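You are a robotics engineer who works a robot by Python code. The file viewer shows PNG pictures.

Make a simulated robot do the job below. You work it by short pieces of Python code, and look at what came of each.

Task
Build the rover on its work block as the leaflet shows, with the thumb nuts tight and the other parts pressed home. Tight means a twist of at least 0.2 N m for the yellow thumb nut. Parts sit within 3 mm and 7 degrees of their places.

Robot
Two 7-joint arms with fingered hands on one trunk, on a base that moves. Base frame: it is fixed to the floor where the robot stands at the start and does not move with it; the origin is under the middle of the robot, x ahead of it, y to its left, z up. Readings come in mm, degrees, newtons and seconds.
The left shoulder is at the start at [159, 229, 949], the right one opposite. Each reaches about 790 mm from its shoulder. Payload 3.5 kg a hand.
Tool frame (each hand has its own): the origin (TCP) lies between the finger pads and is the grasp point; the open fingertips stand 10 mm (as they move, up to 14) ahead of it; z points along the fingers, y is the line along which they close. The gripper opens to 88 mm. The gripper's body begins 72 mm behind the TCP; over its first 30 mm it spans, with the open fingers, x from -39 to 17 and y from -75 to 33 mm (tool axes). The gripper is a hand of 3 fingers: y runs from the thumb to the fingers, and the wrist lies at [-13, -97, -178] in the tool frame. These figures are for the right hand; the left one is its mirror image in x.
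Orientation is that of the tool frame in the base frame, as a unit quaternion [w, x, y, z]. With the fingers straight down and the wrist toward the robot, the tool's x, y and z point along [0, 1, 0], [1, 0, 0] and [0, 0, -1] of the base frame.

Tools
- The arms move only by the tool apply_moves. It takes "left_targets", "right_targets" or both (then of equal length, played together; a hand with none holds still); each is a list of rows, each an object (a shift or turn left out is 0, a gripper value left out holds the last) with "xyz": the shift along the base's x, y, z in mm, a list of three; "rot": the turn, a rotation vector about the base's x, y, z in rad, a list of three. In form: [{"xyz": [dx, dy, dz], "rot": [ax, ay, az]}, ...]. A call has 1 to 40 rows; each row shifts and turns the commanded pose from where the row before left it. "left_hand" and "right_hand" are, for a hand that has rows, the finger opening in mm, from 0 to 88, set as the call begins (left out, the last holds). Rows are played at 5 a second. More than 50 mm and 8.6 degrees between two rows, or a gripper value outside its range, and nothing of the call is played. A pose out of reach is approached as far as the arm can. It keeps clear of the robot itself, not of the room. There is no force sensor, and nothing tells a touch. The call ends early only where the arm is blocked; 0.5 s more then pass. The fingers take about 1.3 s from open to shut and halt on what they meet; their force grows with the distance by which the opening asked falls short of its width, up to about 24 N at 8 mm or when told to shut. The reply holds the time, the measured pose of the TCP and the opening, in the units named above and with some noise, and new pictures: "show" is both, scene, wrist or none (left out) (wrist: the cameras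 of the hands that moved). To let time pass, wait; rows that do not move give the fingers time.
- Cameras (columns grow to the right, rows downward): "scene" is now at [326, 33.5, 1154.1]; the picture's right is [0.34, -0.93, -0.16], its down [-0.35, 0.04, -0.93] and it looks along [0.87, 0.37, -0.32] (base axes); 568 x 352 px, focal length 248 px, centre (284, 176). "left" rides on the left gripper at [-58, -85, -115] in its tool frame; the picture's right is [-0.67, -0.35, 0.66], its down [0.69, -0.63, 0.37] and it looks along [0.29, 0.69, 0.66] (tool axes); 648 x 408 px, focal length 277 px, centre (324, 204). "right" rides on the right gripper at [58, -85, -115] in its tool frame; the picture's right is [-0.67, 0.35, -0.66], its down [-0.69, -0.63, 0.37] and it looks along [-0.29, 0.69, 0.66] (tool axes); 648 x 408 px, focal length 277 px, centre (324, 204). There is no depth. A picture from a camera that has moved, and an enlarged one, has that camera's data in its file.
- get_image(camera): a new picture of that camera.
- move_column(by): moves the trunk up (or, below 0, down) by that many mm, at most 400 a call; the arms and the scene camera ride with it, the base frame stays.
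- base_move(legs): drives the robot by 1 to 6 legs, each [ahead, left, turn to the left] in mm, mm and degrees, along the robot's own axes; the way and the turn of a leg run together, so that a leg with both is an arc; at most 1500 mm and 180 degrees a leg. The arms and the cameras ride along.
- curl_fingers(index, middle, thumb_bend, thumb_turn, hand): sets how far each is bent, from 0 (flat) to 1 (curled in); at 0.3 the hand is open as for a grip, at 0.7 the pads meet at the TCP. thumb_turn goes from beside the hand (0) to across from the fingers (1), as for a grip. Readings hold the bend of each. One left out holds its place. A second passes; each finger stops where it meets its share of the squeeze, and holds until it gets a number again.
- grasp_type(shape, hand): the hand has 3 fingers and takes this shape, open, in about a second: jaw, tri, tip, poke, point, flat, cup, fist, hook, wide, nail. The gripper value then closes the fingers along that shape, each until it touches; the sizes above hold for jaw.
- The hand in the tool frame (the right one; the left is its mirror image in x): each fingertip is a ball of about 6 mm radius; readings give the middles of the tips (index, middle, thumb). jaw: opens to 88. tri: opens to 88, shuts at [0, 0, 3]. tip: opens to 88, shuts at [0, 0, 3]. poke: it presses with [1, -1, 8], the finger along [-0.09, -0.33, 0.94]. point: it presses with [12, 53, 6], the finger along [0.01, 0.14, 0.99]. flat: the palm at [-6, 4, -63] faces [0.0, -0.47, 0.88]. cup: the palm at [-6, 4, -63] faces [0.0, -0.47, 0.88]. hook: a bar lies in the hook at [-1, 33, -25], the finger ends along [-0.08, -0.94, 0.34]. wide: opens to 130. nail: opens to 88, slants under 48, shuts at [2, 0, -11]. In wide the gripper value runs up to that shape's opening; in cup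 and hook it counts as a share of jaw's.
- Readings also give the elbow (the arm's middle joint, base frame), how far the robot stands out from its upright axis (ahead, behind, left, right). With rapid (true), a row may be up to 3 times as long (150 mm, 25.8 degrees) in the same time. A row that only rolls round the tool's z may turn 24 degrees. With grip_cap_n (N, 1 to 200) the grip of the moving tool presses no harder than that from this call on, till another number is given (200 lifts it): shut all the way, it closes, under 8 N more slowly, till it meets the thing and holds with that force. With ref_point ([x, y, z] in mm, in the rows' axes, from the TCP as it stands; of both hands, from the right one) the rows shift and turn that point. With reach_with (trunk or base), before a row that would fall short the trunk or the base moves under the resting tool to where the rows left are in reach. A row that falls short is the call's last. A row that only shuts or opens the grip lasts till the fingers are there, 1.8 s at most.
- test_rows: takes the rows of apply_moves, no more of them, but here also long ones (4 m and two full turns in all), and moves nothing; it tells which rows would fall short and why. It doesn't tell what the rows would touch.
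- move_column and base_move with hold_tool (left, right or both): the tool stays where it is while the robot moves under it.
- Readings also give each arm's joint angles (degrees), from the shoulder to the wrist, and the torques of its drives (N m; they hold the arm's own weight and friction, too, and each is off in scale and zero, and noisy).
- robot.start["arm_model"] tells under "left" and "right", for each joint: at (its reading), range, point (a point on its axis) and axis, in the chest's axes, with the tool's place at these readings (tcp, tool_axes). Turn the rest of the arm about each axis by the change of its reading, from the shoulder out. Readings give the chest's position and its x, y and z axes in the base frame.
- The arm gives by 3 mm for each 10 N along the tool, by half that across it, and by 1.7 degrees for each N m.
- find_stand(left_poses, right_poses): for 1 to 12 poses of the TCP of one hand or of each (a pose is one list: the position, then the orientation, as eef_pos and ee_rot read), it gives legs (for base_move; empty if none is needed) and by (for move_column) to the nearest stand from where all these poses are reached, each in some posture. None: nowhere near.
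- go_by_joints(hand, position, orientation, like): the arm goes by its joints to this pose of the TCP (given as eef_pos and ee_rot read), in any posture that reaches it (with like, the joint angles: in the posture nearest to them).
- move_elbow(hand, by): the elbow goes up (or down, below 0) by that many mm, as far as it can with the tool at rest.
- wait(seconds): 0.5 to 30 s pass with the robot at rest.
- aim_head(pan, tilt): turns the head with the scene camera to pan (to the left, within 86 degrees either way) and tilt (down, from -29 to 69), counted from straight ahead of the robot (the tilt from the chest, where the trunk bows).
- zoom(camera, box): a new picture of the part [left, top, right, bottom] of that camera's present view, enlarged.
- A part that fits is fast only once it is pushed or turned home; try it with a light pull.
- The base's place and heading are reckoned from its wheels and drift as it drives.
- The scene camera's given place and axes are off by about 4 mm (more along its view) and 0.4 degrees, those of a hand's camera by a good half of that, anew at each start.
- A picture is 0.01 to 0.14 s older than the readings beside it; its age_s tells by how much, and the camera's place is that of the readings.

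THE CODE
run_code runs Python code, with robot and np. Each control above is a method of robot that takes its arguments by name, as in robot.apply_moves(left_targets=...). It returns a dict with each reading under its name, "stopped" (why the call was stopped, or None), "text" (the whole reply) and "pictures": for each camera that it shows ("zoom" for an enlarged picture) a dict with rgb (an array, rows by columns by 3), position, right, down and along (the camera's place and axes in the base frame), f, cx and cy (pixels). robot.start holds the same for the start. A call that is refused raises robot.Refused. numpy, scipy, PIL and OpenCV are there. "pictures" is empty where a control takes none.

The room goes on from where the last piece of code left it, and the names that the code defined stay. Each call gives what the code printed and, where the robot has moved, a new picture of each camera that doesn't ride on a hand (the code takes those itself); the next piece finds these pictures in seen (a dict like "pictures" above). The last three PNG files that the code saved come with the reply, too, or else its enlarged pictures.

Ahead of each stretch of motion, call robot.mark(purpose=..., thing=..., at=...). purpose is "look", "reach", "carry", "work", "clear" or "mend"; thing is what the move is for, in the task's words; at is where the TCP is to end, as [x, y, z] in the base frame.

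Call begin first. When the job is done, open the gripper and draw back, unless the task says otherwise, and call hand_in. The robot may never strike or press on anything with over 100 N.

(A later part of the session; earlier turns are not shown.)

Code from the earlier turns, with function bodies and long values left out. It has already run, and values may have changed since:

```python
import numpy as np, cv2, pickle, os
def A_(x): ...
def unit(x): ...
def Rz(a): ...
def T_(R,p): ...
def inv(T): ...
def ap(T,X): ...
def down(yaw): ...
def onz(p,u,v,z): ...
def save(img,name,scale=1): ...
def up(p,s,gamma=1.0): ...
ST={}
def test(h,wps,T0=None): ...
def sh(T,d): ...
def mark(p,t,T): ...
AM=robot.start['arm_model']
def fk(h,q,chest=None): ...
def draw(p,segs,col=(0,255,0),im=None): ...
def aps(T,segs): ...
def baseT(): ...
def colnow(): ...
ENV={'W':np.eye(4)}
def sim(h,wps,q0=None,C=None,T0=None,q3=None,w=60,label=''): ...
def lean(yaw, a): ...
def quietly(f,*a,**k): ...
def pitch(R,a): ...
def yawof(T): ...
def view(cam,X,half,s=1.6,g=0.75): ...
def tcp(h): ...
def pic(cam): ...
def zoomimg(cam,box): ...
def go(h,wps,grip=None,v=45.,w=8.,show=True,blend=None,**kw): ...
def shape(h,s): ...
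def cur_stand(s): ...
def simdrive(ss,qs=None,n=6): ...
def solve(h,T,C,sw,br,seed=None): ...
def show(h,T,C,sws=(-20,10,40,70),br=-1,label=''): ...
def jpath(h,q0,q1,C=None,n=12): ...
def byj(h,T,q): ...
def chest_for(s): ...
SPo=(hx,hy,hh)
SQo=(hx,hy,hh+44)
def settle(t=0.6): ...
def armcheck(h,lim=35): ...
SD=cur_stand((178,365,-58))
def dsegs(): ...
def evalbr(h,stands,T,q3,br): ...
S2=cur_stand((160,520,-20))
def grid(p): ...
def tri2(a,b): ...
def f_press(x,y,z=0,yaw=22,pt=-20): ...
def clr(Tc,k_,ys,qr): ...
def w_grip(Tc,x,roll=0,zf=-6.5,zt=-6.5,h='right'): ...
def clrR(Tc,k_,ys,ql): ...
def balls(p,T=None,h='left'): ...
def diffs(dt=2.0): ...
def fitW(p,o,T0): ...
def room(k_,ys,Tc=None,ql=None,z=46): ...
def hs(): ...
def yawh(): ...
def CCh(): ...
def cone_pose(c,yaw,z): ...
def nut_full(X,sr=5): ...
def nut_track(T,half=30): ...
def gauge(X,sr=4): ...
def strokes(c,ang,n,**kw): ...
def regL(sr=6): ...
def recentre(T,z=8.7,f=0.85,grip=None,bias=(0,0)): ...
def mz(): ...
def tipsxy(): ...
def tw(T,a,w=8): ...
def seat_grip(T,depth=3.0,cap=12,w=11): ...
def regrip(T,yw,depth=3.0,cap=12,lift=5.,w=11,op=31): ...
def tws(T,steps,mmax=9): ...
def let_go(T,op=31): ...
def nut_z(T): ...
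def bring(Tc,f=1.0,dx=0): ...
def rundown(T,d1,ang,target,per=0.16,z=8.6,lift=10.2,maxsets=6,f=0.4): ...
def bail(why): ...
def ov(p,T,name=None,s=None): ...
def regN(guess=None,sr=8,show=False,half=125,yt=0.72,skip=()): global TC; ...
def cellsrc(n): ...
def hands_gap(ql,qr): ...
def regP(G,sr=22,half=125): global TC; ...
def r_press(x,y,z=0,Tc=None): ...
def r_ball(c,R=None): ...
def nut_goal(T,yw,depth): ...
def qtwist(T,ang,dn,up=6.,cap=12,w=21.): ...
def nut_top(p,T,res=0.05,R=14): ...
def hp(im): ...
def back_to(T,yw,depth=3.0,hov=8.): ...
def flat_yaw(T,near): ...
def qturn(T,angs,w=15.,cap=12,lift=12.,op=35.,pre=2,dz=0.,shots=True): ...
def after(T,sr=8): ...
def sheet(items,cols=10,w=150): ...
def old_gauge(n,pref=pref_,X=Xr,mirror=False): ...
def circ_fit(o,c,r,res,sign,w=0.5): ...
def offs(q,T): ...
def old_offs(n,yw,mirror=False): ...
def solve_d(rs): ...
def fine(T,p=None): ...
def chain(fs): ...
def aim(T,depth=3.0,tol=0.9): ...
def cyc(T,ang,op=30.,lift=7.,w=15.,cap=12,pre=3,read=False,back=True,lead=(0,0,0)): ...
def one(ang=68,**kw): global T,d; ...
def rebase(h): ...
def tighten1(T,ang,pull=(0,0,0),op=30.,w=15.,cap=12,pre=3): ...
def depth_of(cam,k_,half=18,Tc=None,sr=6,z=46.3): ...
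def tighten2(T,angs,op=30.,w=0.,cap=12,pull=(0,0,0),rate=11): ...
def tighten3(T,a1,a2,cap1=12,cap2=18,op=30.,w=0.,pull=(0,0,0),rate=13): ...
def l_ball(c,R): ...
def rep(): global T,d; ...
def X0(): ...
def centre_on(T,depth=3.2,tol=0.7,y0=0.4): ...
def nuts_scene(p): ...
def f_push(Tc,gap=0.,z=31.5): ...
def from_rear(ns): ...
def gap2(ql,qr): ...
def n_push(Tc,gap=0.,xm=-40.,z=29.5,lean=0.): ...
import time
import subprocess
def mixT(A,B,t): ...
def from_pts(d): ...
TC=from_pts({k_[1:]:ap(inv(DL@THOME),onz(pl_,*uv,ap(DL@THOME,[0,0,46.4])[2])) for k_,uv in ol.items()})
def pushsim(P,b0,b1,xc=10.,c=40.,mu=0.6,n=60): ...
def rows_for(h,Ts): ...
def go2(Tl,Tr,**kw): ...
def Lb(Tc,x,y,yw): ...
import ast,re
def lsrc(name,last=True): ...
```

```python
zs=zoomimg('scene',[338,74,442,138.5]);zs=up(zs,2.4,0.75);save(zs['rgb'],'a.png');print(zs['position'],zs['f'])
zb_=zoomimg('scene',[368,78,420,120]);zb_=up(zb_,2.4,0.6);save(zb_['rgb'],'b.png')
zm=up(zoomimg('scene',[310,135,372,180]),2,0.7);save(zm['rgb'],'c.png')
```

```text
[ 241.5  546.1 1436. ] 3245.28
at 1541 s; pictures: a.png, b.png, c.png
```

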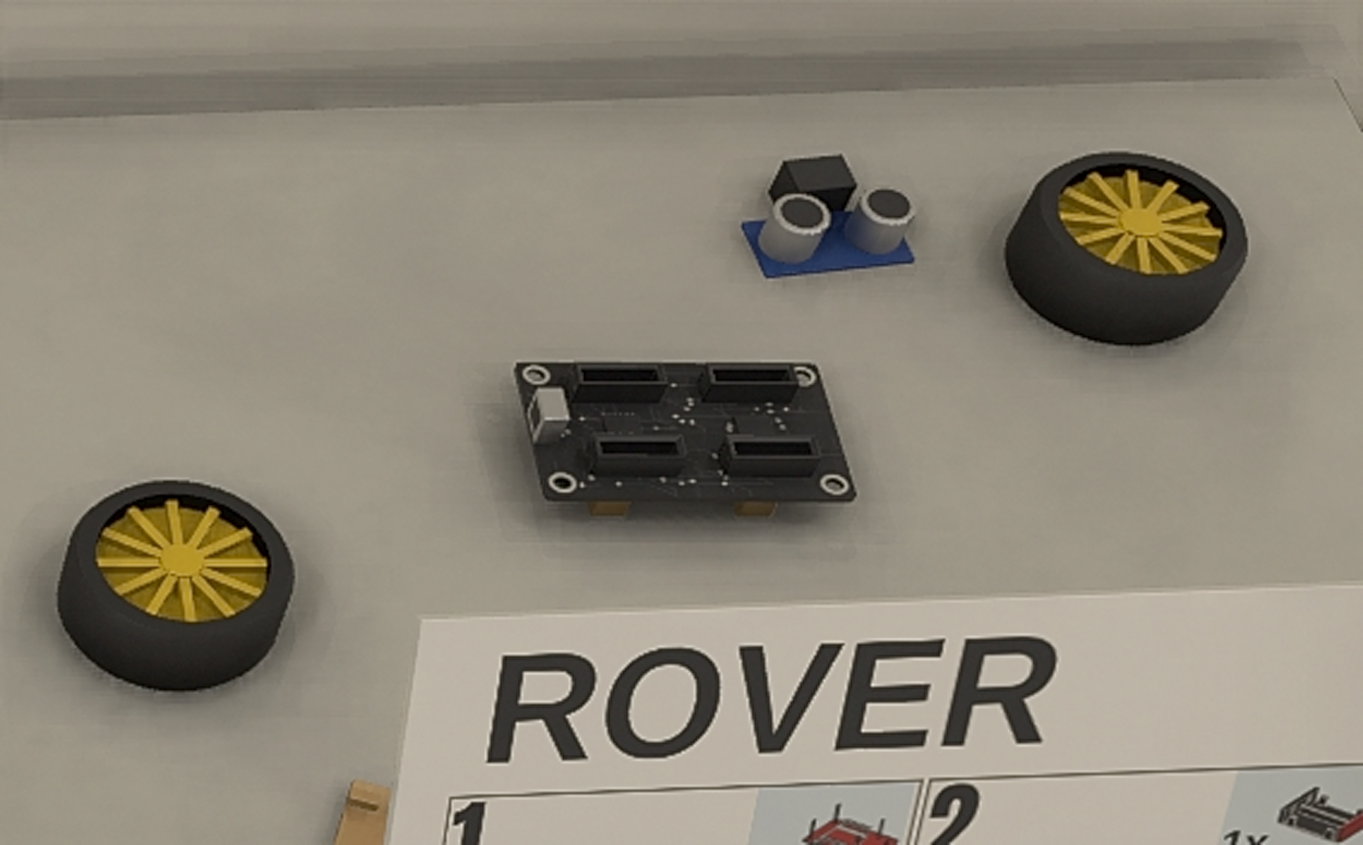

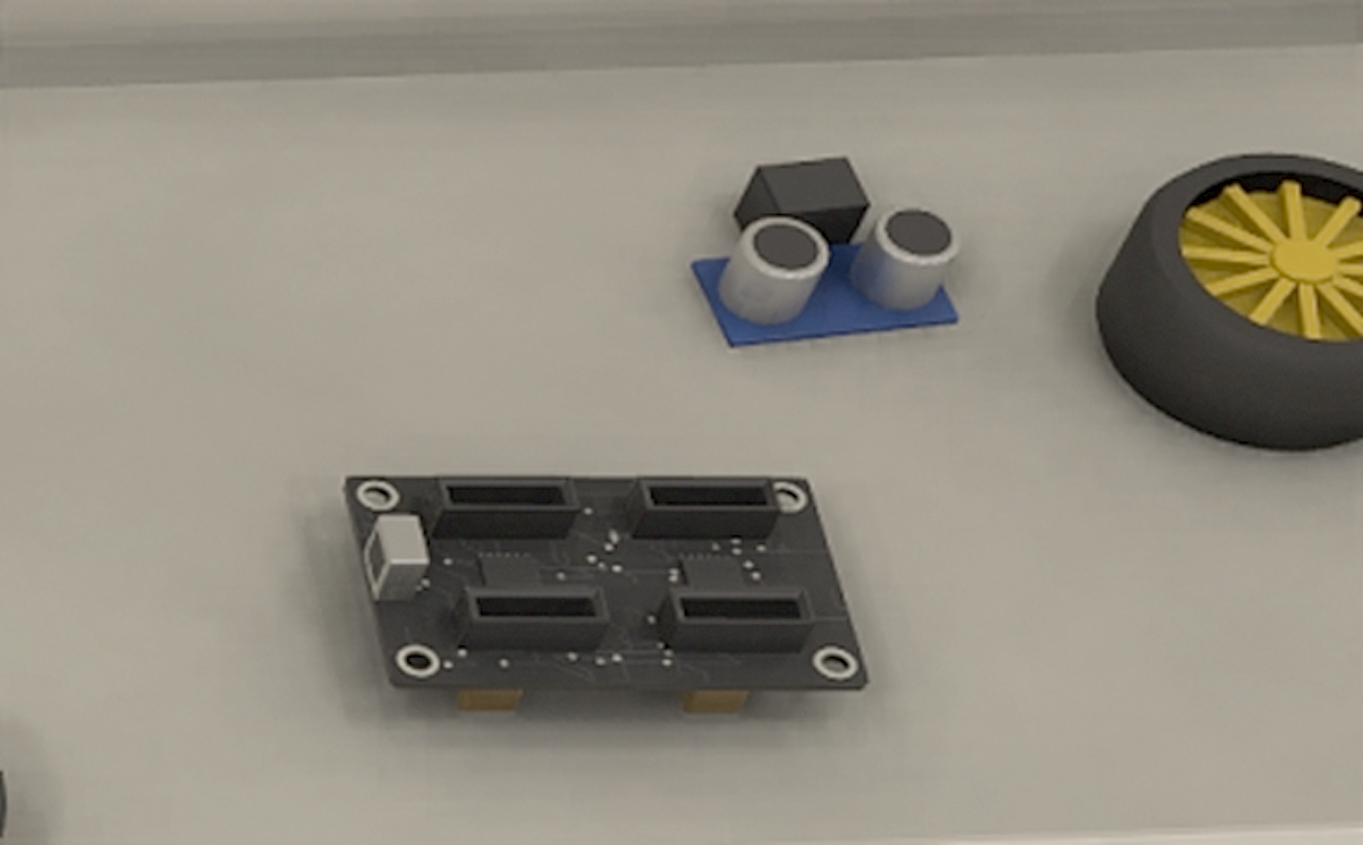

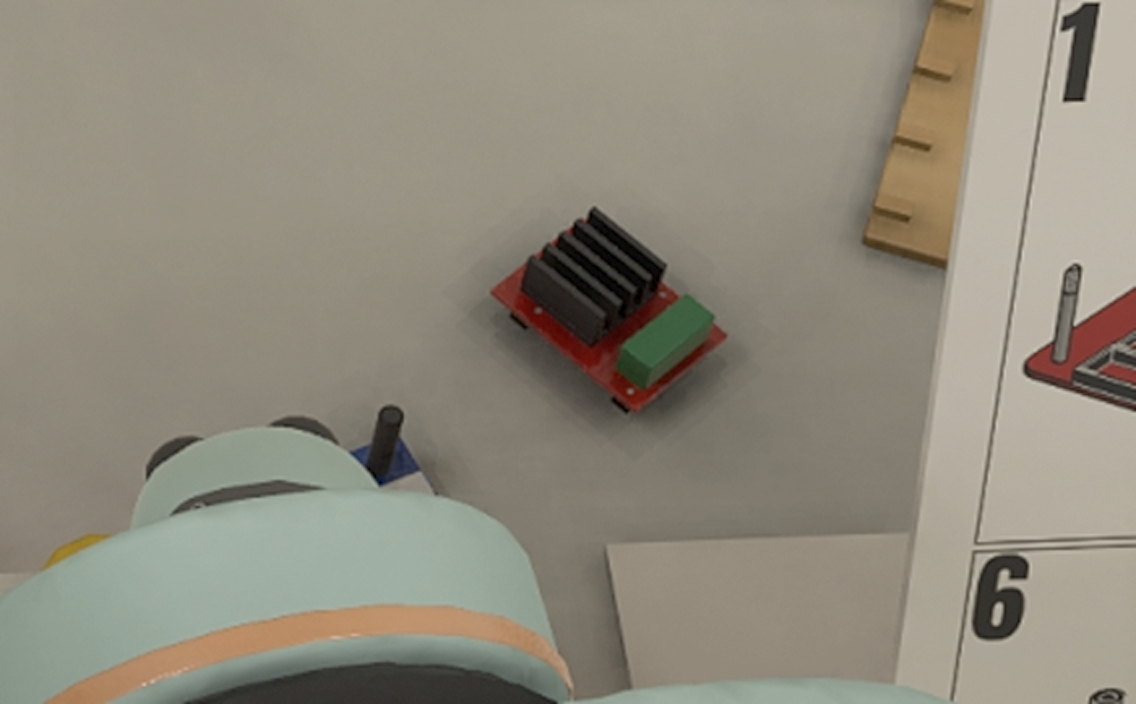

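```python
for z in (790,796):
    hs=A_([onz(zb_,*uv,z) for uv in ((377,495),(786,497),(835,662),(417,661))]);print(z,hs[:,:2].round(1).tolist(),[round(np.linalg.norm(hs[i]-hs[(i+1)%4]),1) for i in range(4)])
z=796;c=hs.mean(0);ex=unit(hs[1]+hs[2]-hs[0]-hs[3]);TB0=T_(Rz(np.degrees(np.arctan2(ex[1],ex[0]))),c);print(c,yawof(TB0))
f=lambda uv,dz=0:ap(inv(TB0),onz(zb_,*uv,z+dz)).round(1)[:2].tolist()
print('pcb',[f(uv) for uv in ((346,478),(805,479),(868,681),(393,683))])
print('sock base',[f(uv) for uv in ((431,536),(570,537),(630,537),(770,538),(456,648),(600,649),(662,649),(805,650))])
for dz in (6,8): print('sock top',dz,[f(uv,dz) for uv in ((437,477),(571,477),(578,508),(443,507),(637,478),(773,478),(781,509),(644,509),(462,586),(602,587),(610,619),(469,618),(669,587),(808,588),(816,620),(676,620))])
print('usb',[f(uv,8) for uv in ((376,517),(418,517),(428,563),(386,563))],[f(uv) for uv in ((375,598),(417,598))])
print('stand',[f(uv,-17) for uv in ((458,710),(515,710),(684,712),(740,712))])
print('sonar pcb',[onz(zb_,*uv,782).round(1).tolist() for uv in ((693,262),(732,344),(956,317))],'eyes',[onz(zb_,*uv,797).round(1).tolist() for uv in ((786,245),(918,234))],'plug',[onz(zb_,*uv,793).round(1).tolist() for uv in ((757,167),(847,158),(868,204),(778,212))])
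print('wheels',onz(zs,180,560,801).round(1),onz(zs,1138,221,801).round(1))
print('red',[onz(zm,*uv,787).round(1).tolist() for uv in ((491,292),(633,408),(727,335))])
```

```text
790 [[949.9, 238.2], [951.2, 164.1], [909.8, 163.4], [908.1, 237.5]] [np.float64(74.1), np.float64(41.5), np.float64(74.0), np.float64(41.8)]
796 [[943.3, 241.0], [944.7, 167.6], [903.6, 167.0], [901.9, 240.3]] [np.float64(73.4), np.float64(41.1), np.float64(73.3), np.float64(41.4)]
[923.38 203.99 796.  ] -88.81343796839772
pcb [[-41.5, 25.0], [41.2, 25.2], [41.3, -25.1], [-41.9, -26.1]]
sock base [[-28.8, 10.3], [-3.9, 10.2], [6.8, 10.3], [31.7, 10.1], [-29.3, -17.5], [-4.0, -17.6], [6.9, -17.5], [32.0, -17.6]]
sock top 6 [[-28.1, 18.9], [-4.1, 19.0], [-4.4, 11.1], [-28.4, 11.3], [7.6, 18.8], [31.8, 18.9], [31.6, 11.0], [7.3, 10.9], [-28.6, -8.4], [-4.0, -8.6], [-4.1, -16.4], [-28.8, -16.3], [7.8, -8.5], [32.1, -8.6], [31.8, -16.5], [7.3, -16.6]]
sock top 8 [[-29.1, 16.7], [-5.3, 16.8], [-5.5, 9.0], [-29.4, 9.1], [6.4, 16.6], [30.6, 16.7], [30.4, 8.9], [6.1, 8.8], [-29.6, -10.5], [-5.1, -10.6], [-5.3, -18.5], [-29.8, -18.4], [6.6, -10.6], [30.9, -10.7], [30.6, -18.5], [6.2, -18.6]]
usb [[-41.7, 6.5], [-34.3, 6.6], [-34.6, -4.9], [-42.0, -4.9]] [[-41.5, -5.2], [-34.0, -5.2]]
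stand [[-23.1, -15.6], [-12.9, -15.6], [17.3, -15.9], [27.3, -15.8]]
sonar pcb [[1023.2, 164.7, 782.0], [1000.7, 161.6, 782.0], [1009.1, 118.1, 782.0]] eyes [[1010.5, 155.3, 797.0], [1014.1, 130.2, 797.0]] plug [[1037.0, 154.2, 793.0], [1039.9, 136.6, 793.0], [1027.1, 135.3, 793.0], [1024.4, 152.6, 793.0]]
wheels [865.8 347.9 801. ] [1004.2   63.6  801. ]
red [[715.9, 409.6, 787.0], [687.9, 382.8, 787.0], [706.6, 362.1, 787.0]]
at 1541 s; pictures: none, as the robot has not moved
```

```python
Wi=inv(ENV['W'])
def mk_stands(ys,hs,cols=(279,),gaps=(245,)): return [(436-0.0575*y-g,y,h_,c) for y in ys for h_ in hs for c in cols for g in gaps]
def ev(h,stands,T,br,q3s=(-110,-90,-70,-45,-20)):
    """per stand: best score over joint 3; T in the current frame"""
    best=np.full(len(stands),-99.);info=[None]*len(stands)
    for q3 in q3s:
        m,dl,q,X=evalbr(h,stands,Wi@T,q3,br);dt=X[:,12:,2].min(1)-56-780;dw=((1092-0.072*X[...,1])-X[...,0]).min(1)-45
        sc=np.minimum(np.minimum(m,(dl-25)*0.7),np.minimum(dt,dw)*0.7)
        for i in np.where(sc>best)[0]: best[i]=sc[i];info[i]=(int(m[i]),int(dl[i]),q[i].round().astype(int).tolist())
    return best,info
def table_(sc,ys,hs,k=0,n=1):
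    S_=sc.reshape(len(ys),len(hs),n)[:,:,k];print('      ',' '.join('%4d'%h_ for h_ in hs))
    for y,r in zip(ys,S_): print('%5d:'%y,' '.join('%4d'%v if v>0 else '   .' for v in r))
ys=[150,235,310,390,470,550,630];hs=[-80,-68,-55,-40,-25,-10,5];stands=mk_stands(ys,hs)
Pk=lambda l:T_(lean(1.2,l),[923,204,797]);Pl=lambda l:T_(lean(4.4,l),[556,553,856])
t0=time.time()
for l in (-25,0,25):
  for br in (-1,):
    a,ia=ev('left',stands,Pk(l),br);b,ib=ev('left',stands,Pl(l),br);print('lean',l,'br',br,'pick');table_(a,ys,hs);print('place');table_(b,ys,hs)
print(time.time()-t0,lean(0,25)[:,2])
```

```text
lean -25 br -1 pick
        -80  -68  -55  -40  -25  -10    5
  150:   50   45   34    .    .    .    .
  235:   48   37   17    .    .    .    .
  310:   37   23    .    .    .    .    .
  390:   10    .    .    .    .    .    .
  470:    .    .    .    .    .    .    .
  550:    .    .    .    .    .    .    .
  630:    .    .    .    .    .    .    .
place
        -80  -68  -55  -40  -25  -10    5
  150:   15   20    0   13   15   20   28
  235:   15    9    5    7   10   18   28
  310:    6    2    2    5   11   20   28
  390:    0    0    2    8   17   26   28
  470:    .    2    6   16   19   25   28
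  550:    3    8    6   23    7   23   25
  630:   11    7    1   16   15   26    8
lean 0 br -1 pick
        -80  -68  -55  -40  -25  -10    5
  150:   28   42   37   21    .    .    .
  235:   44   45   37    2    .    .    .
  310:   46   41   24    .    .    .    .
  390:   41   28    .    .    .    .    .
  470:   16    .    .    .    .    .    .
  550:    .    .    .    .    .    .    .
  630:    .    .    .    .    .    .    .
place
        -80  -68  -55  -40  -25  -10    5
  150:   16   34   26    6   16   25   33
  235:   27   19   12    4   12   18   28
  310:   14    8    3    5    8   16   27
  390:    3    0    0    3    9   19   29
  470:    .    .    0    6   15   25   36
  550:    .    0    6   14   24   35   39
  630:    1    8   16   25   37   37   25
lean 25 br -1 pick
        -80  -68  -55  -40  -25  -10    5
  150:   49   46   35   15    .    .    .
  235:   49   33   17    .    .    .    .
  310:   37   21   20    .    .    .    .
  390:   31   23    2    .    .    .    .
  470:   24    4    .    .    .    .    .
  550:    .    .    .    .    .    .    .
  630:    .    .    .    .    .    .    .
place
        -80  -68  -55  -40  -25  -10    5
  150:   13   31   37   37   34   38   45
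  235:   30   35   27   22   11   27   36
  310:   30   22   16   13   16   21   31
  390:   17   11    8    8   12   20   30
  470:    7    4    4    7   13   22   33
  550:    2    2    5   11   19   29   40
  630:    2    5   10   19   28   38   34
4.251074552536011 [ 0.   -0.42 -0.91]
at 1541 s; pictures: none, as the robot has not moved
```

```python
ys=[160,235,310,430,550];hs=[-80,-68,-55,-40,-25,-10,5];stands=mk_stands(ys,hs)
def both(label,A,B,brs=(-1,1)):
    for br in brs:
        a,ia=ev('left',stands,A,br);b,ib=ev('left',stands,B,br)
        if a.max()<8 or b.max()<8: print(label,'br',br,'none',a.max().round(),b.max().round());continue
        print(label,'br',br,' (pick | place) headings',hs)
        for y,ra,rb in zip(ys,a.reshape(len(ys),-1),b.reshape(len(ys),-1)): print('%4d:'%y,' '.join('%3d'%v if v>0 else '  .' for v in ra),' |',' '.join('%3d'%v if v>0 else '  .' for v in rb))
PR=ap(TC,[-17.5,0,58]);PB=ap(TC,[18.3,0,52]);PS=ap(TC,[58.7,0,62])
both('red across',T_(down(-46),[713,388,795]),T_(down(-86),PR))
both('red along',T_(down(-136),[711,386,792]),T_(down(-176),PR))
both('red along2',T_(down(44),[711,386,792]),T_(down(4),PR))
both('blue along',T_(down(-146),[655,432,789]),T_(down(-176),PB))
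both('blue along2',T_(down(34),[655,432,789]),T_(down(4),PB))
both('blue across',T_(down(-56),[655,432,792]),T_(down(-86),PB))
```

```text
red across br -1  (pick | place) headings [-80, -68, -55, -40, -25, -10, 5]
 160:   .   3   2  16  17  16  16  |  20  10   5  14   4  23  38
 235:   4   5  16  16  16  16  16  |   7   .   .   9   .  37  46
 310:   5  16  16  16  16  16  16  |   .   .   .   4  30  38  51
 430:  16  16  16  16  16  16   .  |   3   9  14  17  24  35  48
 550:  16  16  16  16  16   .   .  |   9   9  11  18  28  40  55
red across br 1  (pick | place) headings [-80, -68, -55, -40, -25, -10, 5]
 160:   .   3  16  16  16  16  16  |  20  33  37  38  41  56  67
 235:   5  15  16  16  16  16  16  |  28  37  38  34  37  45  57
 310:  15  16  16   8  16  16  16  |  36  31  26  26  30  38  50
 430:  16  16   3   1  11  16   .  |  20  15  14  17  24  34  48
 550:   9   .   .   5  16   .   .  |   9   9   9  17  20  27  39
red along br -1  (pick | place) headings [-80, -68, -55, -40, -25, -10, 5]
 160:  15  14   7  20  10   .   .  |  30  18   .  14  27  25  23
 235:  14  14  17  27  27   .   .  |  34   4   .  23  27  24  22
 310:  16  13  26  27  27   .   .  |  24   .  14  29  28  24  22
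 430:  23  24  27  27   .   .   .  |   4   9  26  32  28  24  23
 550:  21  27  27   .   .   .   .  |   0  25  31  32  30  25  23
red along br 1  (pick | place) headings [-80, -68, -55, -40, -25, -10, 5]
 160:  27  27  27  27  15   .   .  |  30  37  38  39  51  57  48
 235:  27  27  27  27  27   .   .  |  37  39  34  38  44  55  51
 310:  27  27  27  27  27   .   .  |  34  29  29  34  41  54  53
 430:  27  27  27  27   .   .   .  |  22  22  26  33  43  57  48
 550:  27  27  27   .   .   .   .  |  21  25  31  41  56  51  24
red along2 br -1 none -27.0 41.0
red along2 br 1 none -27.0 35.0
blue along br -1  (pick | place) headings [-80, -68, -55, -40, -25, -10, 5]
 160:   1   2   8  26  30  19   .  |  24  12   .  20  28  25  23
 235:   3   4  17  30  30  30   .  |  30   .   7  27  28  24  23
 310:   6   9  27  30  30  30   .  |  18   .  18  32  29  25  23
 430:  12  25  30  30  30   .   .  |   .  15  27  32  30  25  24
 550:  23  30  30  30   .   .   .  |  11  28  35  34  33  26   .
blue along br 1  (pick | place) headings [-80, -68, -55, -40, -25, -10, 5]
 160:  23  27  30  30  30  21   .  |  24  37  37  41  48  53  50
 235:  30  30  30  30  30  30   .  |  33  35  33  37  43  53  52
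 310:  30  30  30  30  30  30   .  |  30  27  28  33  42  53  53
 430:  30  30  30  30  30   .   .  |  22  23  27  35  47  53  41
 550:  30  30  30  30   .   .   .  |  23  28  35  46  53  43   .
blue along2 br -1 none -41.0 38.0
blue along2 br 1 none -41.0 28.0
blue across br -1  (pick | place) headings [-80, -68, -55, -40, -25, -10, 5]
 160:   3  11   3   5  29  29  29  |  14   4   1  11   0  30  42
 235:  10   2  13  29  29  29  29  |   1   .   .   6  16  42  51
 310:   6   8  29  29  29  29  29  |   .   .   1   7  28  37  50
 430:  14  27  29  29  29  29  29  |   7  13  14  17  25  37  51
 550:  28  29  29  29  29  29   .  |   8  10  13  21  32  45  48
blue across br 1  (pick | place) headings [-80, -68, -55, -40, -25, -10, 5]
 160:   3  19  29  29  29  29  29  |  24  37  39  37  43  51  58
 235:  19  29  29  29  29  28  29  |  32  37  33  31  35  42  54
 310:  29  29  29  29  20  19  29  |  33  27  22  23  28  37  50
 430:  26  26  21   2  10  17  17  |  16  13  14  17  25  36  48
 550:  26  12   .   .  11  27   .  |   8  10  11  19  20  23  38
at 1541 s; pictures: none, as the robot has not moved
```

```python
print(lean(101,60).round(2),lean(101,-60).round(2))
for al in (50,60):
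    A=T_(lean(101,-al),[1012,143,790]);B=T_(lean(4,90-al),PS);print(A[:3,2].round(2),B[:3,2].round(2))
print(lean(4,30)[:,2],lean(-79,60)[:,2])
```

```text
[[-0.49 -0.19  0.85]
 [-0.1   0.98  0.17]
 [-0.87  0.   -0.5 ]] [[-0.49 -0.19 -0.85]
 [-0.1   0.98 -0.17]
 [ 0.87  0.   -0.5 ]]
[-0.75 -0.15 -0.64] [ 0.04 -0.64 -0.77]
[-0.85 -0.17 -0.5 ] [ 0.03 -0.5  -0.87]
[ 0.03 -0.5  -0.87] [-0.85 -0.17 -0.5 ]
at 1541 s; pictures: none, as the robot has not moved
```

```python
ys=[100,160,235,310,430];stands=mk_stands(ys,hs)
for al in (50,60):
    both('sonar a=%d yaw 101'%al,T_(lean(101,al),[1012,143,790]),T_(lean(4,al-90),PS))
both('sonar a=45 yaw -79',T_(lean(-79,-45),[1012,143,790]),T_(lean(184,45),PS))
both('sonar a=60 yaw -79',T_(lean(-79,-60),[1012,143,790]),T_(lean(184,30),PS))
```

```text
sonar a=50 yaw 101 br -1 none -99.0 3.0
sonar a=50 yaw 101 br 1 none -99.0 3.0
sonar a=60 yaw 101 br -1 none -99.0 10.0
sonar a=60 yaw 101 br 1 none -99.0 10.0
sonar a=45 yaw -79 br -1 none 13.0 -6.0
sonar a=45 yaw -79 br 1 none 13.0 -6.0
sonar a=60 yaw -79 br -1 none 13.0 -8.0
sonar a=60 yaw -79 br 1 none 13.0 -8.0
at 1541 s; pictures: none, as the robot has not moved
```

```python
def search(h,T,br,stands,n=4,label=''):
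    a,ia=ev(h,stands,T,br);o=np.argsort(-a)[:n]
    for i in o:
        if a[i]>-50: print(label,'br',br,tuple(int(v) for v in stands[i]),int(a[i]),ia[i])
    return a,ia
big=mk_stands(range(-200,400,75),range(-100,-29,14),(279,340),(235,))+mk_stands(range(-200,400,75),range(-100,-29,14),(220,),(205,))+mk_stands(range(-200,400,75),range(-100,-29,14),(180,),(180,))
for al in (50,60):
  for br in (-1,1): search('left',T_(lean(101,al),[1012,143,790]),br,big,3,'101 a%d'%al)
for al in (45,60):
  for br in (-1,1): search('left',T_(lean(-79,-al),[1012,143,790]),br,big,3,'-79 a%d'%al)
st=mk_stands([160,235,310,430,550,650],range(-80,10,14))
for al in (50,60):
  for br in (-1,1): search('left',T_(lean(4,al-90),PS),br,st,3,'place a%d'%al)
print(A_(AM['left']['range']).tolist())
```

```text
101 a50 br -1 (242, -200, -100, 220) 13 (32, 78, [-30, 59, -110, 35, 94, -6, -131])
101 a50 br -1 (220, 175, -100, 220) 13 (40, 46, [6, 88, -90, 62, 101, -61, -131])
101 a50 br -1 (225, 100, -100, 220) 13 (45, 51, [-4, 89, -90, 67, 94, -50, -127])
101 a50 br 1 (242, -200, -100, 220) 13 (32, 78, [-30, 59, -110, 35, -89, 6, 46])
101 a50 br 1 (263, -125, -72, 180) 13 (14, 45, [-8, 100, -70, 86, -150, 59, 33])
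101 a50 br 1 (233, -50, -72, 220) 13 (19, 60, [20, 90, -90, 73, -144, 67, 20])
101 a60 br -1 (242, -200, -100, 220) 13 (31, 71, [-29, 56, -110, 33, 73, -17, -98])
101 a60 br -1 (242, -200, -72, 220) 13 (37, 53, [12, 84, -110, 64, 56, -49, -99])
101 a60 br -1 (233, -50, -72, 220) 13 (57, 46, [19, 86, -90, 72, 67, -76, -108])
101 a60 br 1 (242, -200, -100, 220) 13 (31, 71, [-29, 56, -110, 33, -116, 17, 73])
101 a60 br 1 (233, -50, -86, 220) 13 (14, 47, [-14, 85, -70, 70, -149, 64, 40])
101 a60 br 1 (258, -50, -100, 180) 13 (18, 45, [-36, 85, -70, 77, -145, 48, 64])
-79 a45 br -1 (186, 250, -72, 279) 12 (31, 52, [31, 70, -90, 42, -59, -20, 140])
-79 a45 br -1 (254, 25, -58, 180) 12 (37, 43, [-28, 94, -20, 87, -65, -23, 125])
-79 a45 br -1 (190, 175, -86, 279) 12 (23, 47, [-26, 68, -20, 50, -95, -18, 149])
-79 a45 br 1 (195, 100, -72, 279) 12 (48, 65, [4, 78, -70, 50, 88, 31, -39])
-79 a45 br 1 (199, 25, -86, 279) 12 (35, 50, [-23, 71, -70, 37, 83, 54, -26])
-79 a45 br 1 (182, 325, -86, 279) 12 (37, 45, [13, 72, -70, 39, 113, 18, -51])
-79 a60 br -1 (233, -50, -58, 220) 13 (27, 55, [29, 88, -110, 70, -46, -64, 145])
-79 a60 br -1 (190, 175, -86, 279) 13 (47, 46, [-18, 71, -45, 53, -50, -43, 124])
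-79 a60 br -1 (195, 100, -72, 279) 13 (42, 48, [3, 74, -70, 52, -51, -45, 130])
-79 a60 br 1 (220, 175, -86, 220) 13 (37, 63, [-29, 87, -45, 79, 119, 58, -86])
-79 a60 br 1 (225, 100, -72, 220) 13 (48, 53, [-18, 87, -45, 79, 113, 50, -90])
-79 a60 br 1 (220, 175, -58, 220) 13 (32, 51, [53, 78, -110, 74, 132, 49, -98])
place a50 br -1 (153, 650, -24, 279) 2 (15, 28, [74, -7, -90, 44, 96, -137, 136])
place a50 br -1 (177, 235, -24, 279) 2 (10, 28, [5, 57, -45, 130, 58, -153, 128])
place a50 br -1 (166, 430, -38, 279) 2 (19, 28, [-3, 1, -20, 117, 0, -144, 82])
place a50 br 1 (177, 235, -10, 279) 2 (3, 28, [68, 54, -110, 122, 161, 130, -127])
place a50 br 1 (153, 650, -52, 279) 2 (15, 28, [81, 30, -110, 85, -148, 128, -107])
place a50 br 1 (159, 550, -38, 279) 2 (13, 28, [14, -10, -20, 94, 58, 149, 150])
place a60 br -1 (153, 650, -24, 279) 10 (12, 39, [47, -10, -45, 60, 42, -148, 124])
place a60 br -1 (173, 310, -24, 279) 10 (15, 39, [-8, 17, -20, 128, 12, -129, 74])
place a60 br -1 (159, 550, 4, 279) 10 (12, 39, [74, -11, -90, 61, 76, -124, 125])
place a60 br 1 (177, 235, 4, 279) 10 (18, 39, [4, 3, -20, 114, 115, 102, 153])
place a60 br 1 (159, 550, -38, 279) 10 (12, 39, [11, -8, -20, 102, 69, 142, 159])
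place a60 br 1 (153, 650, -38, 279) 10 (16, 39, [86, 17, -110, 79, -147, 117, -103])
[[-66.0, 170.0], [-23.0, 147.0], [-147.0, 147.0], [2.0, 144.0], [-164.0, 164.0], [-164.0, 164.0], [-172.0, 172.0]]
at 1541 s; pictures: none, as the robot has not moved
```

```python
def ev(h,stands,T,br,q3s=(-110,-90,-70,-45,-20)):
    """per stand: best score over joint 3; T in the current frame"""
    best=np.full(len(stands),-99.);info=[None]*len(stands)
    for q3 in q3s:
        m,dl,q,X=evalbr(h,stands,inv(ENV['W'])@T,q3,br);dt=X[:,12:,2].min(1)-45-780;dw=((1092-0.072*X[:,12:,1])-X[:,12:,0]).min(1)-45
        sc=np.minimum(np.minimum(m,(dl-25)*0.9),np.minimum(dt,dw)*1.)
        for i in np.where(sc>best)[0]: best[i]=sc[i];info[i]=(int(m[i]),int(dl[i]),q[i].round().astype(int).tolist())
    return best,info
ys=[160,235,330,440,550];stands=mk_stands(ys,hs)
def one(label,A,brs=(-1,1)):
    r=[ev('left',stands,A,br)[0].reshape(len(ys),-1) for br in brs];print(label,' br',brs,hs)
    if max(x.max() for x in r)<5: print('   none');return
    for i,y in enumerate(ys): print('%4d:'%y,' |'.join(' '.join('%3d'%v if v>0 else '  .' for v in x[i]) for x in r))
WL=ap(TC,[-29,68,11]);WR=ap(TC,[-29,-68,11])
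one('far -86 +50',T_(lean(-86,50),WL));one('far 94 -50',T_(lean(94,-50),WL));one('near -86 -50',T_(lean(-86,-50),WR));one('near 94 +50',T_(lean(94,50),WR))
WA=[866,348,793];WB=[1004,64,793]
for ps in (-60,-90,-120): one('B %d -40'%ps,T_(lean(ps,-40),WB))
for ps in (-20,20): one('B %d +40'%ps,T_(lean(ps,40),WB))
for ps in (-90,-150): one('A %d +40'%ps,T_(lean(ps,40),WA))
for ps in (-90,-130): one('A %d -40'%ps,T_(lean(ps,-40),WA))
```

```text
far -86 +50  br (-1, 1) [-80, -68, -55, -40, -25, -10, 5]
 160:   .   .   .   .   .   .   . |  .   .   .   .   .   .   .
 235:   .   .   .   .   .   .   . |  .   .   .   .   .   .   .
 330:  31  46  37  22  20   .   . | 31  46  50  46  25   .   .
 440:  48  37  27  13  20   .   . | 48  57  64  57  38   .   .
 550:  45  37  21  20  30   .   . | 57  61  69  57  31   .   .
far 94 -50  br (-1, 1) [-80, -68, -55, -40, -25, -10, 5]
 160:  16  28  38  32  31   .   . | 18  31  45  48  37   .   .
 235:  19  30  30  24  21   .   . | 39  52  58  46  37   .   .
 330:  23  23  21  17  12   .   . | 56  56  57  43  37   .   .
 440:  19  15  11   6   0   .   . | 55  59  52  37  28   .   .
 550:   9   5   0   1   .   .   . | 59  57  41  33   .   .   .
near -86 -50  br (-1, 1) [-80, -68, -55, -40, -25, -10, 5]
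 160:   0   7  22  36  42  41  37 | 11  17  26  40  42  42  47
 235:   5  22  31  35  30  31  36 | 16  22  32  35  30  31  36
 330:  22  30  28  22  20  23  29 | 22  30  28  22  20  23  29
 440:  24  21  17  15  17  21  27 | 18  21  17  15  15  19  22
 550:  16  14  14  17  21  26  33 | 13  12   6  11  13  12  13
near 94 +50  br (-1, 1) [-80, -68, -55, -40, -25, -10, 5]
 160:  11  24  29  23  22  24  28 | 11  24  29  23  22  25  30
 235:  18  23  16  19  19  23  28 | 18  23  16  19  20  23  29
 330:  11   9   8  17  21  20  24 | 11   9   8  18  23  26  33
 440:   7  14  17   3  17  11  14 |  7  14  17  10  17  28  18
 550:   .  22   9   .  13   9  15 |  .  14   7   .  13   9  15
B -60 -40  br (-1, 1) [-80, -68, -55, -40, -25, -10, 5]
 160:  47  33   .   .   .   .   . |  6   .   .   .   .   .   .
 235:  29   .   .   .   .   .   . |  .   .   .   .   .   .   .
 330:   .   .   .   .   .   .   . |  .   .   .   .   .   .   .
 440:   .   .   .   .   .   .   . |  .   .   .   .   .   .   .
 550:   .   .   .   .   .   .   . |  .   .   .   .   .   .   .
B -90 -40  br (-1, 1) [-80, -68, -55, -40, -25, -10, 5]
 160:   .   9   .   .   .   .   . | 32  13   .   .   .   .   .
 235:   8   .   .   .   .   .   . | 10   .   .   .   .   .   .
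 330:   .   .   .   .   .   .   . |  .   .   .   .   .   .   .
 440:   .   .   .   .   .   .   . |  .   .   .   .   .   .   .
 550:   .   .   .   .   .   .   . |  .   .   .   .   .   .   .
B -120 -40  br (-1, 1) [-80, -68, -55, -40, -25, -10, 5]
   none
B -20 +40  br (-1, 1) [-80, -68, -55, -40, -25, -10, 5]
   none
B 20 +40  br (-1, 1) [-80, -68, -55, -40, -25, -10, 5]
 160:  37  24   .   .   .   .   . | 22  13   .   .   .   .   .
 235:  23   .   .   .   .   .   . |  6   .   .   .   .   .   .
 330:   .   .   .   .   .   .   . |  .   .   .   .   .   .   .
 440:   .   .   .   .   .   .   . |  .   .   .   .   .   .   .
 550:   .   .   .   .   .   .   . |  .   .   .   .   .   .   .
A -90 +40  br (-1, 1) [-80, -68, -55, -40, -25, -10, 5]
   none
A -150 +40  br (-1, 1) [-80, -68, -55, -40, -25, -10, 5]
   none
A -90 -40  br (-1, 1) [-80, -68, -55, -40, -25, -10, 5]
 160:   3  10  13  25  20   .   . | 29  32  28  27  20   .   .
 235:  15  24  28  47  37   .   . | 38  40  47  48  37   .   .
 330:  30  46  66  64  41   .   . | 49  58  59  64  42   .   .
 440:  49  64  69  51   .   .   . | 51  43  37  39   .   .   .
 550:  66  66  51   .   .   .   . | 35  27  22   .   .   .   .
A -130 -40  br (-1, 1) [-80, -68, -55, -40, -25, -10, 5]
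 160:   .   .   .   .   .   .   . |  .   .   .   .   .   .   .
 235:   7   5   8   .   .   .   . | 17  33  37   .   .   .   .
 330:   5   5   8   .   .   .   . | 49  50  43   .   .   .   .
 440:   .   1  24   .   .   .   . | 54  50  37   .   .   .   .
 550:   4  19   .   .   .   .   . | 47  37   .   .   .   .   .
at 1541 s; pictures: none, as the robot has not moved
```

```python
ps=pic('scene');print('leg',onz(ps,392,271,0).round(0),[onz(ps,u,v,z).round(0) for u,v,z in ((392,250,300),(440,250,0))],ST['stands out'])
print([(n,re.findall(r'S[A-Z][a-z0-9]?=\([^)]*\)',cellsrc(n))) for n in range(10,290) if re.findall(r'S[A-Z][a-z0-9]?=\([^)]*\)',cellsrc(n))])
ys=[160,200,235];stands=mk_stands(ys,hs)
one('board pick',Pk(0));one('board place',Pl(0));one('board pick 15',Pk(15));one('board place 15',Pl(15))
one('sonar pick',T_(lean(-79,-30),[1012,143,791]))
for psi,xy in ((-79,(680,600)),(-140,(700,620)),(0,(700,560)),(60,(680,640))): one('setdown %d'%psi,T_(lean(psi,60),[*xy,805]))
one('place -86',T_(down(-86),PS));one('place 184',T_(down(184),PS));one('place 4',T_(down(4),PS))
```

```text
leg [506. -12.   0.] [array([541.,  89., 300.]), array([ 630., -304.,    0.])] [470.0, 249.0, 539.0, 308.0]
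[(136, ['ST=(250,290,-78)']), (138, ['ST=(262,275,-82)']), (145, ['ST=(192,190,-88)']), (179, ['SP=(180,215,-66)', 'SQ=(180,215,-22)']), (186, ['SPo=(hx,hy,hh)', 'SQo=(hx,hy,hh+44)'])]
board pick  br (-1, 1) [-80, -68, -55, -40, -25, -10, 5]
 160:  29  50  48  25   .   .   . |  4   8  16  25   .   .   .
 200:  37  49  45  17   .   .   . |  7  11  21  17   .   .   .
 235:  44  53  41   3   .   .   . |  9  14  26   3   .   .   .
board place  br (-1, 1) [-80, -68, -55, -40, -25, -10, 5]
 160:  22  32  24   4  17  24  33 | 22  32  24  19  19   2   .
 200:  30  25  18   .  16  20  30 | 30  25  18  14  14   0   .
 235:  27  19  12   4  12  18  28 | 27  19  12  10  10   .   .
board pick 15  br (-1, 1) [-80, -68, -55, -40, -25, -10, 5]
 160:  42  29  35  25   .   .   . | 37  18  10  25   .   .   .
 200:  37  41  39  20   .   .   . | 28   8  11  20   .   .   .
 235:  36  42  41  10   .   .   . | 17   8  13  10   .   .   .
board place 15  br (-1, 1) [-80, -68, -55, -40, -25, -10, 5]
 160:  23  34  34  28   7  31  39 | 24  34  34  28  27  29  24
 200:  28  35  27  21   4  26  34 | 28  35  27  21  21  18  13
 235:  31  28  21  15  18  23  32 | 31  28  21  17  17  12   5
sonar pick  br (-1, 1) [-80, -68, -55, -40, -25, -10, 5]
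 160:  25   3   .   .   .   .   . | 26  11   .   .   .   .   .
 200:  23   .   .   .   .   .   . | 23   .   .   .   .   .   .
 235:  16   .   .   .   .   .   . | 16   .   .   .   .   .   .
setdown -79  br (-1, 1) [-80, -68, -55, -40, -25, -10, 5]
   none
setdown -140  br (-1, 1) [-80, -68, -55, -40, -25, -10, 5]
   none
setdown 0  br (-1, 1) [-80, -68, -55, -40, -25, -10, 5]
 160:   .   .   .  25  25   .   . |  .   .   .  25  25   .   .
 200:   .   .  35  45  44  28   . |  .   .  35  45  44  28   .
 235:   .  34  49  56  53  37   . |  .  34  49  56  53  41   .
setdown 60  br (-1, 1) [-80, -68, -55, -40, -25, -10, 5]
 160:  22  30  42  57  58  57  48 | 22  30  42  53  54  53  50
 200:  17  33  45  57  57  53  40 | 17  33  45  51  50  46  42
 235:  26  36  48  51  52  48  37 | 26  36  48  50  49  42  37
place -86  br (-1, 1) [-80, -68, -55, -40, -25, -10, 5]
 160:   7   .   .   9   .  37  38 | 28  37  38  34  37  38  38
 200:   1   .   .   8  14  38  38 | 32  37  31  29  33  38  38
 235:   .   .   .   6  30  38  38 | 36  31  26  25  30  38  38
place 184  br (-1, 1) [-80, -68, -55, -40, -25, -10, 5]
 160:  21   3   0  22  26  23  21 | 21  28  32  32  32  32  32
 200:  23   .   9  26  27  23  21 | 24  32  31  32  32  32  32
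 235:  23   .  14  28  27  23  21 | 27  29  29  32  32  32  32
place 4  br (-1, 1) [-80, -68, -55, -40, -25, -10, 5]
 160:  21  19  12   .  11  17  26 | 21  19  12   9   9   .   .
 200:  20  12   7   6   8  15  25 | 20  12   7   6   6   .   .
 235:  14   7   2   3   6  14  24 | 14   7   3   3   5   .   .
at 1541 s; pictures: none, as the robot has not moved
```

```python
print(cellsrc(286)[-620:]);print(cellsrc(287)[:900]);print(cellsrc(288)[:500])
print(ST['right_joint angles'],ST['left_joint angles'],tcp('right')[:3,3],yawof(tcp('right')))
print([n for n in range(10,290) if "'right'" in cellsrc(n) and ('go(' in cellsrc(n) or 'byj' in cellsrc(n))])
```

```text
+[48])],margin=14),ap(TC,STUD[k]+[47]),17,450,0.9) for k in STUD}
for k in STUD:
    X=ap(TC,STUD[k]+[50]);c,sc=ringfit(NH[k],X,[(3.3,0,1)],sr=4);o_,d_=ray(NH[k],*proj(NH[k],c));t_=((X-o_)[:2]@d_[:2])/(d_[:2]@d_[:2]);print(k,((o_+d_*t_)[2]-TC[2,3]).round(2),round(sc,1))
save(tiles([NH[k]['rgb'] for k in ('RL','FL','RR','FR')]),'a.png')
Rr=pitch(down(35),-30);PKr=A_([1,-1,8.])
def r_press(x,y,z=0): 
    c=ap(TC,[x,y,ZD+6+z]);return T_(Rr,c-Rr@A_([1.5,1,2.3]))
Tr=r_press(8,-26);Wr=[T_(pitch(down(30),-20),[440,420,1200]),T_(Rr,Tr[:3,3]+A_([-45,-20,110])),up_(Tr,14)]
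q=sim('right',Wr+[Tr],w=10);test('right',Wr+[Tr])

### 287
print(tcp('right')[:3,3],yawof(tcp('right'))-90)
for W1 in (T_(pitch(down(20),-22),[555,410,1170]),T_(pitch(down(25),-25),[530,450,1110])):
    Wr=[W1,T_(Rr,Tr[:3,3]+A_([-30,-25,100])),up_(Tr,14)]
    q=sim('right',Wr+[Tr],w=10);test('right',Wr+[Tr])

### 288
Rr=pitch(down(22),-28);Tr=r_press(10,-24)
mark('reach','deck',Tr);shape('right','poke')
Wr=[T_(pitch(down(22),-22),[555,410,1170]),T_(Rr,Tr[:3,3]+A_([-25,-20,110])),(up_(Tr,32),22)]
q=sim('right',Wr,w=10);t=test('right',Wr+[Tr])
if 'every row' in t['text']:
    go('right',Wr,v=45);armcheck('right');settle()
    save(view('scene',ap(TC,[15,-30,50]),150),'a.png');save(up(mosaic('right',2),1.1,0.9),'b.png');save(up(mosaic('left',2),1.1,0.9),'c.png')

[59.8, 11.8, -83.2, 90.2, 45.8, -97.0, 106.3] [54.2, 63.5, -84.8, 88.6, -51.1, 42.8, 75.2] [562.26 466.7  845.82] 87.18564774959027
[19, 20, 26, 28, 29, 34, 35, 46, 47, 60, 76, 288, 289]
at 1541 s; pictures: none, as the robot has not moved
```

```python
T0r=tcp('right');Tpark=baseT()@T_(pitch(down(15),-22),[430,-170,1280])
wr_=[(sh(T0r,TC[:3,0]*3+A_([0,0,36])),15),T_(pitch(down(8),-15),[550,465,1000]),T_(pitch(down(5),-22),[545,415,1170]),Tpark]
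qr=sim('right',wr_,w=30);t=test('right',wr_)
SP=cur_stand((180,200,-68));SQ=cur_stand((180,200,-12));print(SP,SQ)
Cp=chest_for(SP);Tpre=T_(down(1.2),[913,214,905])
show('left',Tpre,Cp,sws=(20,35,50,65),br=-1,label='pre');show('left',Pk(0),Cp,sws=(20,35,50,65),br=-1,label='pick')
for hq_ in (-68,-12,0): show('left',Pl(0),chest_for(cur_stand((180,200,hq_))),sws=(-10,10,30,50),br=-1,label='place %d'%hq_)
```

```text
q [  65.   14.  -83.   95.   53. -100.  109.] err 0 margin 37(j2) leaf/wall/table [ 56. 450. 129.] elbow [ 359.  224. 1109.]
 q [ 76.  31. -83. 120.  47. -90. 113.] err 0 margin 24(j4) leaf/wall/table [ 59. 462. 185.] elbow [ 357.  154. 1186.]
 q [105.  50. -83. 132.  66. -84. 119.] err 0 margin 12(j4) leaf/wall/table [ 69. 476. 295.] elbow [ 318.  118. 1361.]
 q [116.  89. -83. 135.  88. -69.  89.] err 0 margin 7(j4) leaf/wall/table [163. 498. 432.] elbow [ 131.   46. 1399.]
every row is in reach
right fingertips at the last pose, as now bent (base frame): [[518.0, 242.0, 1285.0], [516.0, 228.0, 1285.0], [482.0, 241.0, 1271.0]]
(175.7238041933951, 207.83246606899817, -67.30000000000004) (175.7238041933951, 207.83246606899817, -11.30000000000002)
pre sw 20 [-28.  85.   1.  92.  60. -60. 103.] m 37(j1) [113. 121. 154.] elb [ 669.  429. 1221.]
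pre sw 35 [-26.  96. -12.  93.  60. -50. 111.] m 40(j1) [130. 121. 154.] elb [ 681.  404. 1262.]
pre sw 50 [ 12. 105. -60.  95.  56. -41. 121.] m 41(j2) [139. 121. 153.] elb [ 691.  367. 1299.]
pre sw 65 [  98.  100. -159.   93.   44.  -31.  137.] m -11(j3) [142. 121. 154.] elb [ 698.  316. 1328.]
pick sw 20 [ -5.  75. -26.  75.  47. -49. 104.] m 60(j1) [ 57. 111.  46.] elb [ 674.  386. 1148.]
pick sw 35 [  5.  82. -47.  75.  47. -43. 114.] m 57(j7) [ 81. 111.  46.] elb [ 690.  365. 1179.]
pick sw 50 [ 22.  87. -76.  76.  45. -36. 126.] m 45(j7) [ 96. 111.  45.] elb [ 703.  334. 1206.]
pick sw 65 [  45.   86. -109.   76.   38.  -30.  142.] m 29(j7) [104. 112.  46.] elb [ 711.  296. 1225.]
place -68 sw -10 [-66. -20.  58. 119.  74. -51.  -2.] m 0(j1) [111. 449. 105.] elb [ 196.  464. 1104.]
place -68 sw 10 [-80.  -8.  39. 118.  65. -32.   9.] m -13(j1) [111. 449. 105.] elb [ 209.  517. 1169.]
place -68 sw 30 [-89.   6.  24. 118.  37. -17.  41.] m -22(j1) [111. 449. 104.] elb [ 248.  558. 1230.]
place -68 sw 50 [-94.  22.  13. 117. -26. -16. 115.] m -27(j1) [111. 449. 104.] elb [ 309.  585. 1278.]
place -12 sw -10 [-24.  59.  -5. 124.  39. -64.  69.] m 19(j4) [111. 449. 104.] elb [ 220.  705. 1097.]
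place -12 sw 10 [-19.  76. -19. 124.  31. -57.  89.] m 19(j4) [111. 449. 105.] elb [ 268.  731. 1162.]
place -12 sw 30 [  2.  91. -48. 126.  21. -53. 111.] m 18(j4) [111. 449. 105.] elb [ 327.  730. 1223.]
place -12 sw 50 [  57.   94. -113.  126.    8.  -52.  136.] m 17(j4) [111. 449. 105.] elb [ 392.  705. 1272.]
place 0 sw -10 [  3.  64. -28. 118.  42. -65.  72.] m 25(j4) [111. 449. 105.] elb [ 225.  713. 1097.]
place 0 sw 10 [ 20.  77. -53. 119.  35. -57.  90.] m 24(j4) [111. 449. 105.] elb [ 271.  733. 1164.]
place 0 sw 30 [ 51.  82. -93. 120.  25. -51. 112.] m 24(j4) [111. 449. 105.] elb [ 327.  726. 1227.]
place 0 sw 50 [  81.   76. -131.  119.   13.  -49.  138.] m 15(j3) [111. 449. 105.] elb [ 386.  693. 1277.]
at 1541 s; pictures: scene
```

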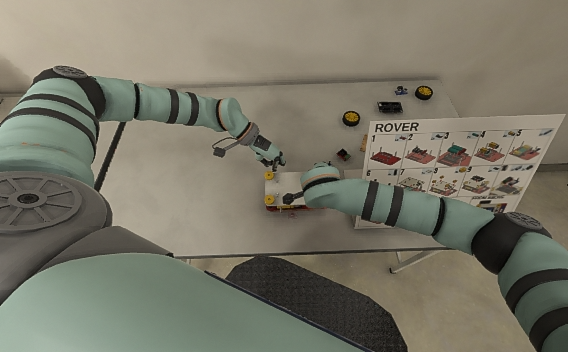

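```python
Tpark=baseT()@T_(pitch(down(10),-35),[510,-190,1235])
wr_=[(sh(T0r,TC[:3,0]*3+A_([0,0,36])),15),T_(pitch(down(8),-15),[550,470,1000]),T_(pitch(down(2),-28),[570,420,1165]),Tpark]
qr=sim('right',wr_,w=30);t=test('right',wr_)
T0l=tcp('left');wl=[(sh(T0l,TC[:3,1]*4+A_([0,0,30])),15),sh(T0l,[40,50,110])];ql=sim('left',wl,w=30)
Tpre=T_(down(1.2),[905,222,915]);m,q1=solve('left',Tpre,Cp,42,-1);print(m,q1.round(0));o=jpath('left',ql,q1)
simdrive([SP],{'left':q1,'right':qr});print([hands_gap(ql,quietly(sim,'right',wr_[:i+1],w=26)) for i in range(4)])
```

```text
q [  65.   14.  -83.   95.   53. -100.  109.] err 0 margin 37(j2) leaf/wall/table [ 56. 450. 129.] elbow [ 359.  224. 1109.]
 q [ 76.  30. -83. 120.  47. -90. 113.] err 0 margin 24(j4) leaf/wall/table [ 62. 462. 185.] elbow [ 360.  158. 1185.]
 q [101.  45. -83. 130.  58. -91. 125.] err 0 margin 14(j4) leaf/wall/table [ 68. 458. 292.] elbow [ 337.  128. 1338.]
 q [ 98.  84. -83. 130.  50. -64. 104.] err 0 margin 10(j4) leaf/wall/table [135. 465. 411.] elbow [ 163.   33. 1357.]
every row is in reach
right fingertips at the last pose, as now bent (base frame): [[585.0, 194.0, 1244.0], [582.0, 180.0, 1244.0], [553.0, 195.0, 1222.0]]
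 q [ 57.  66. -85.  91. -52.  44.  78.] err 0 margin 53(j4) leaf/wall/table [194. 316. 116.] elbow [ 530.  910. 1189.]
 q [ 64.  76. -85.  91. -49.  58.  73.] err 0 margin 52(j4) leaf/wall/table [214. 276. 156.] elbow [ 519.  938. 1244.]
31.401446357295505 [-35. 101.  -8.  95.  59. -47. 116.]
jpath leaf/wall/table [235. 239. 155.] tcp [[656.0, 649.0, 953.0], [706.0, 696.0, 941.0], [744.0, 827.0, 924.0], [721.0, 980.0, 912.0], [644.0, 1090.0, 915.0]] max tilt 24.0 min z 911.0
left leaf/wall/table [135.  93. 164.] tcp path [[644.0, 1090.0], [864.0, 683.0], [905.0, 222.0]] z 915.0
right leaf/wall/table [184. 472. 451.] tcp path [[566.0, 192.0], [436.0, -110.0], [197.0, -336.0]] z 1235.0
gaps [241, 222, 211, 208, 212, 224, 244]
[(145, 11, 3), (156, 9, 9), (246, 12, 5), (351, 12, 12)]
at 1541 s; pictures: scene
```

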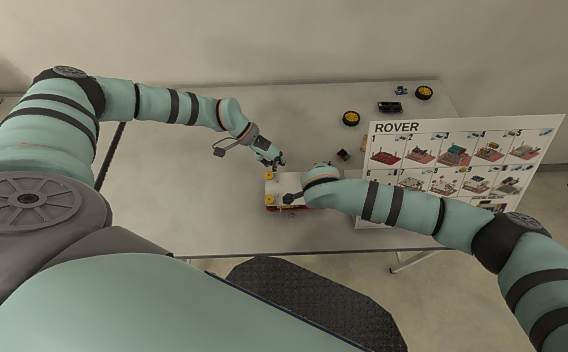

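```python
mark('clear','chassis',Tpark);go('right',wr_,v=48,w=8.4);armcheck('right')
mark('reach','main board',Pk(0));go('left',wl,v=45,show=False);shape('left','jaw')
byj('left',fk('left',q1)[0],q1);settle(0.3)
REFS2=view('scene',ap(TC,[5,0,25]),125,g=0.85);p=regN(yt=0.5,sr=3);save(draw(p,aps(TC,dsegs())),'a.png')
zm=up(zoomimg('scene',[310,135,372,180]),2,0.7);save(zm['rgb'],'b.png')
L1=up(zoomimg('scene',[420,160,540,232]),2.3,0.9);save(L1['rgb'],'c.png')
```

```text
right at [ 566.3  192.2 1235.1] e [ 0.5 -0.   0.3] [-0.   0.2 -0.1] w 25.1 q [ 63.  72. -39. 130.  60. -81.  89.] elb [ 186.   19. 1252.] t 1545.5
 sw -10 clear [187. 474. 453.]
jaw [[-5.4, 46.7, 3.1], [8.9, 46.1, 3.8], [0.4, -48.1, 1.9]]
left at [ 644.9 1088.6  914.4] e [ 0.3  0.4 -0.8] [-0.   0.2  0.1] w 82.1 q [-37. 102.  -7.  96.  58. -45. 117.] sw 44 t 1551.2 
['nRR', 'nRL', 'nFR', 'nFL', 'dprL', 'dpfL', 'pL', 'pR', 'dkrL', 'dkfL', 'dkfR', 'dkrR'] chassis vs home [-3.8   0.56] 0.74
at 1554 s; pictures: scene, a.png, b.png, c.png
```

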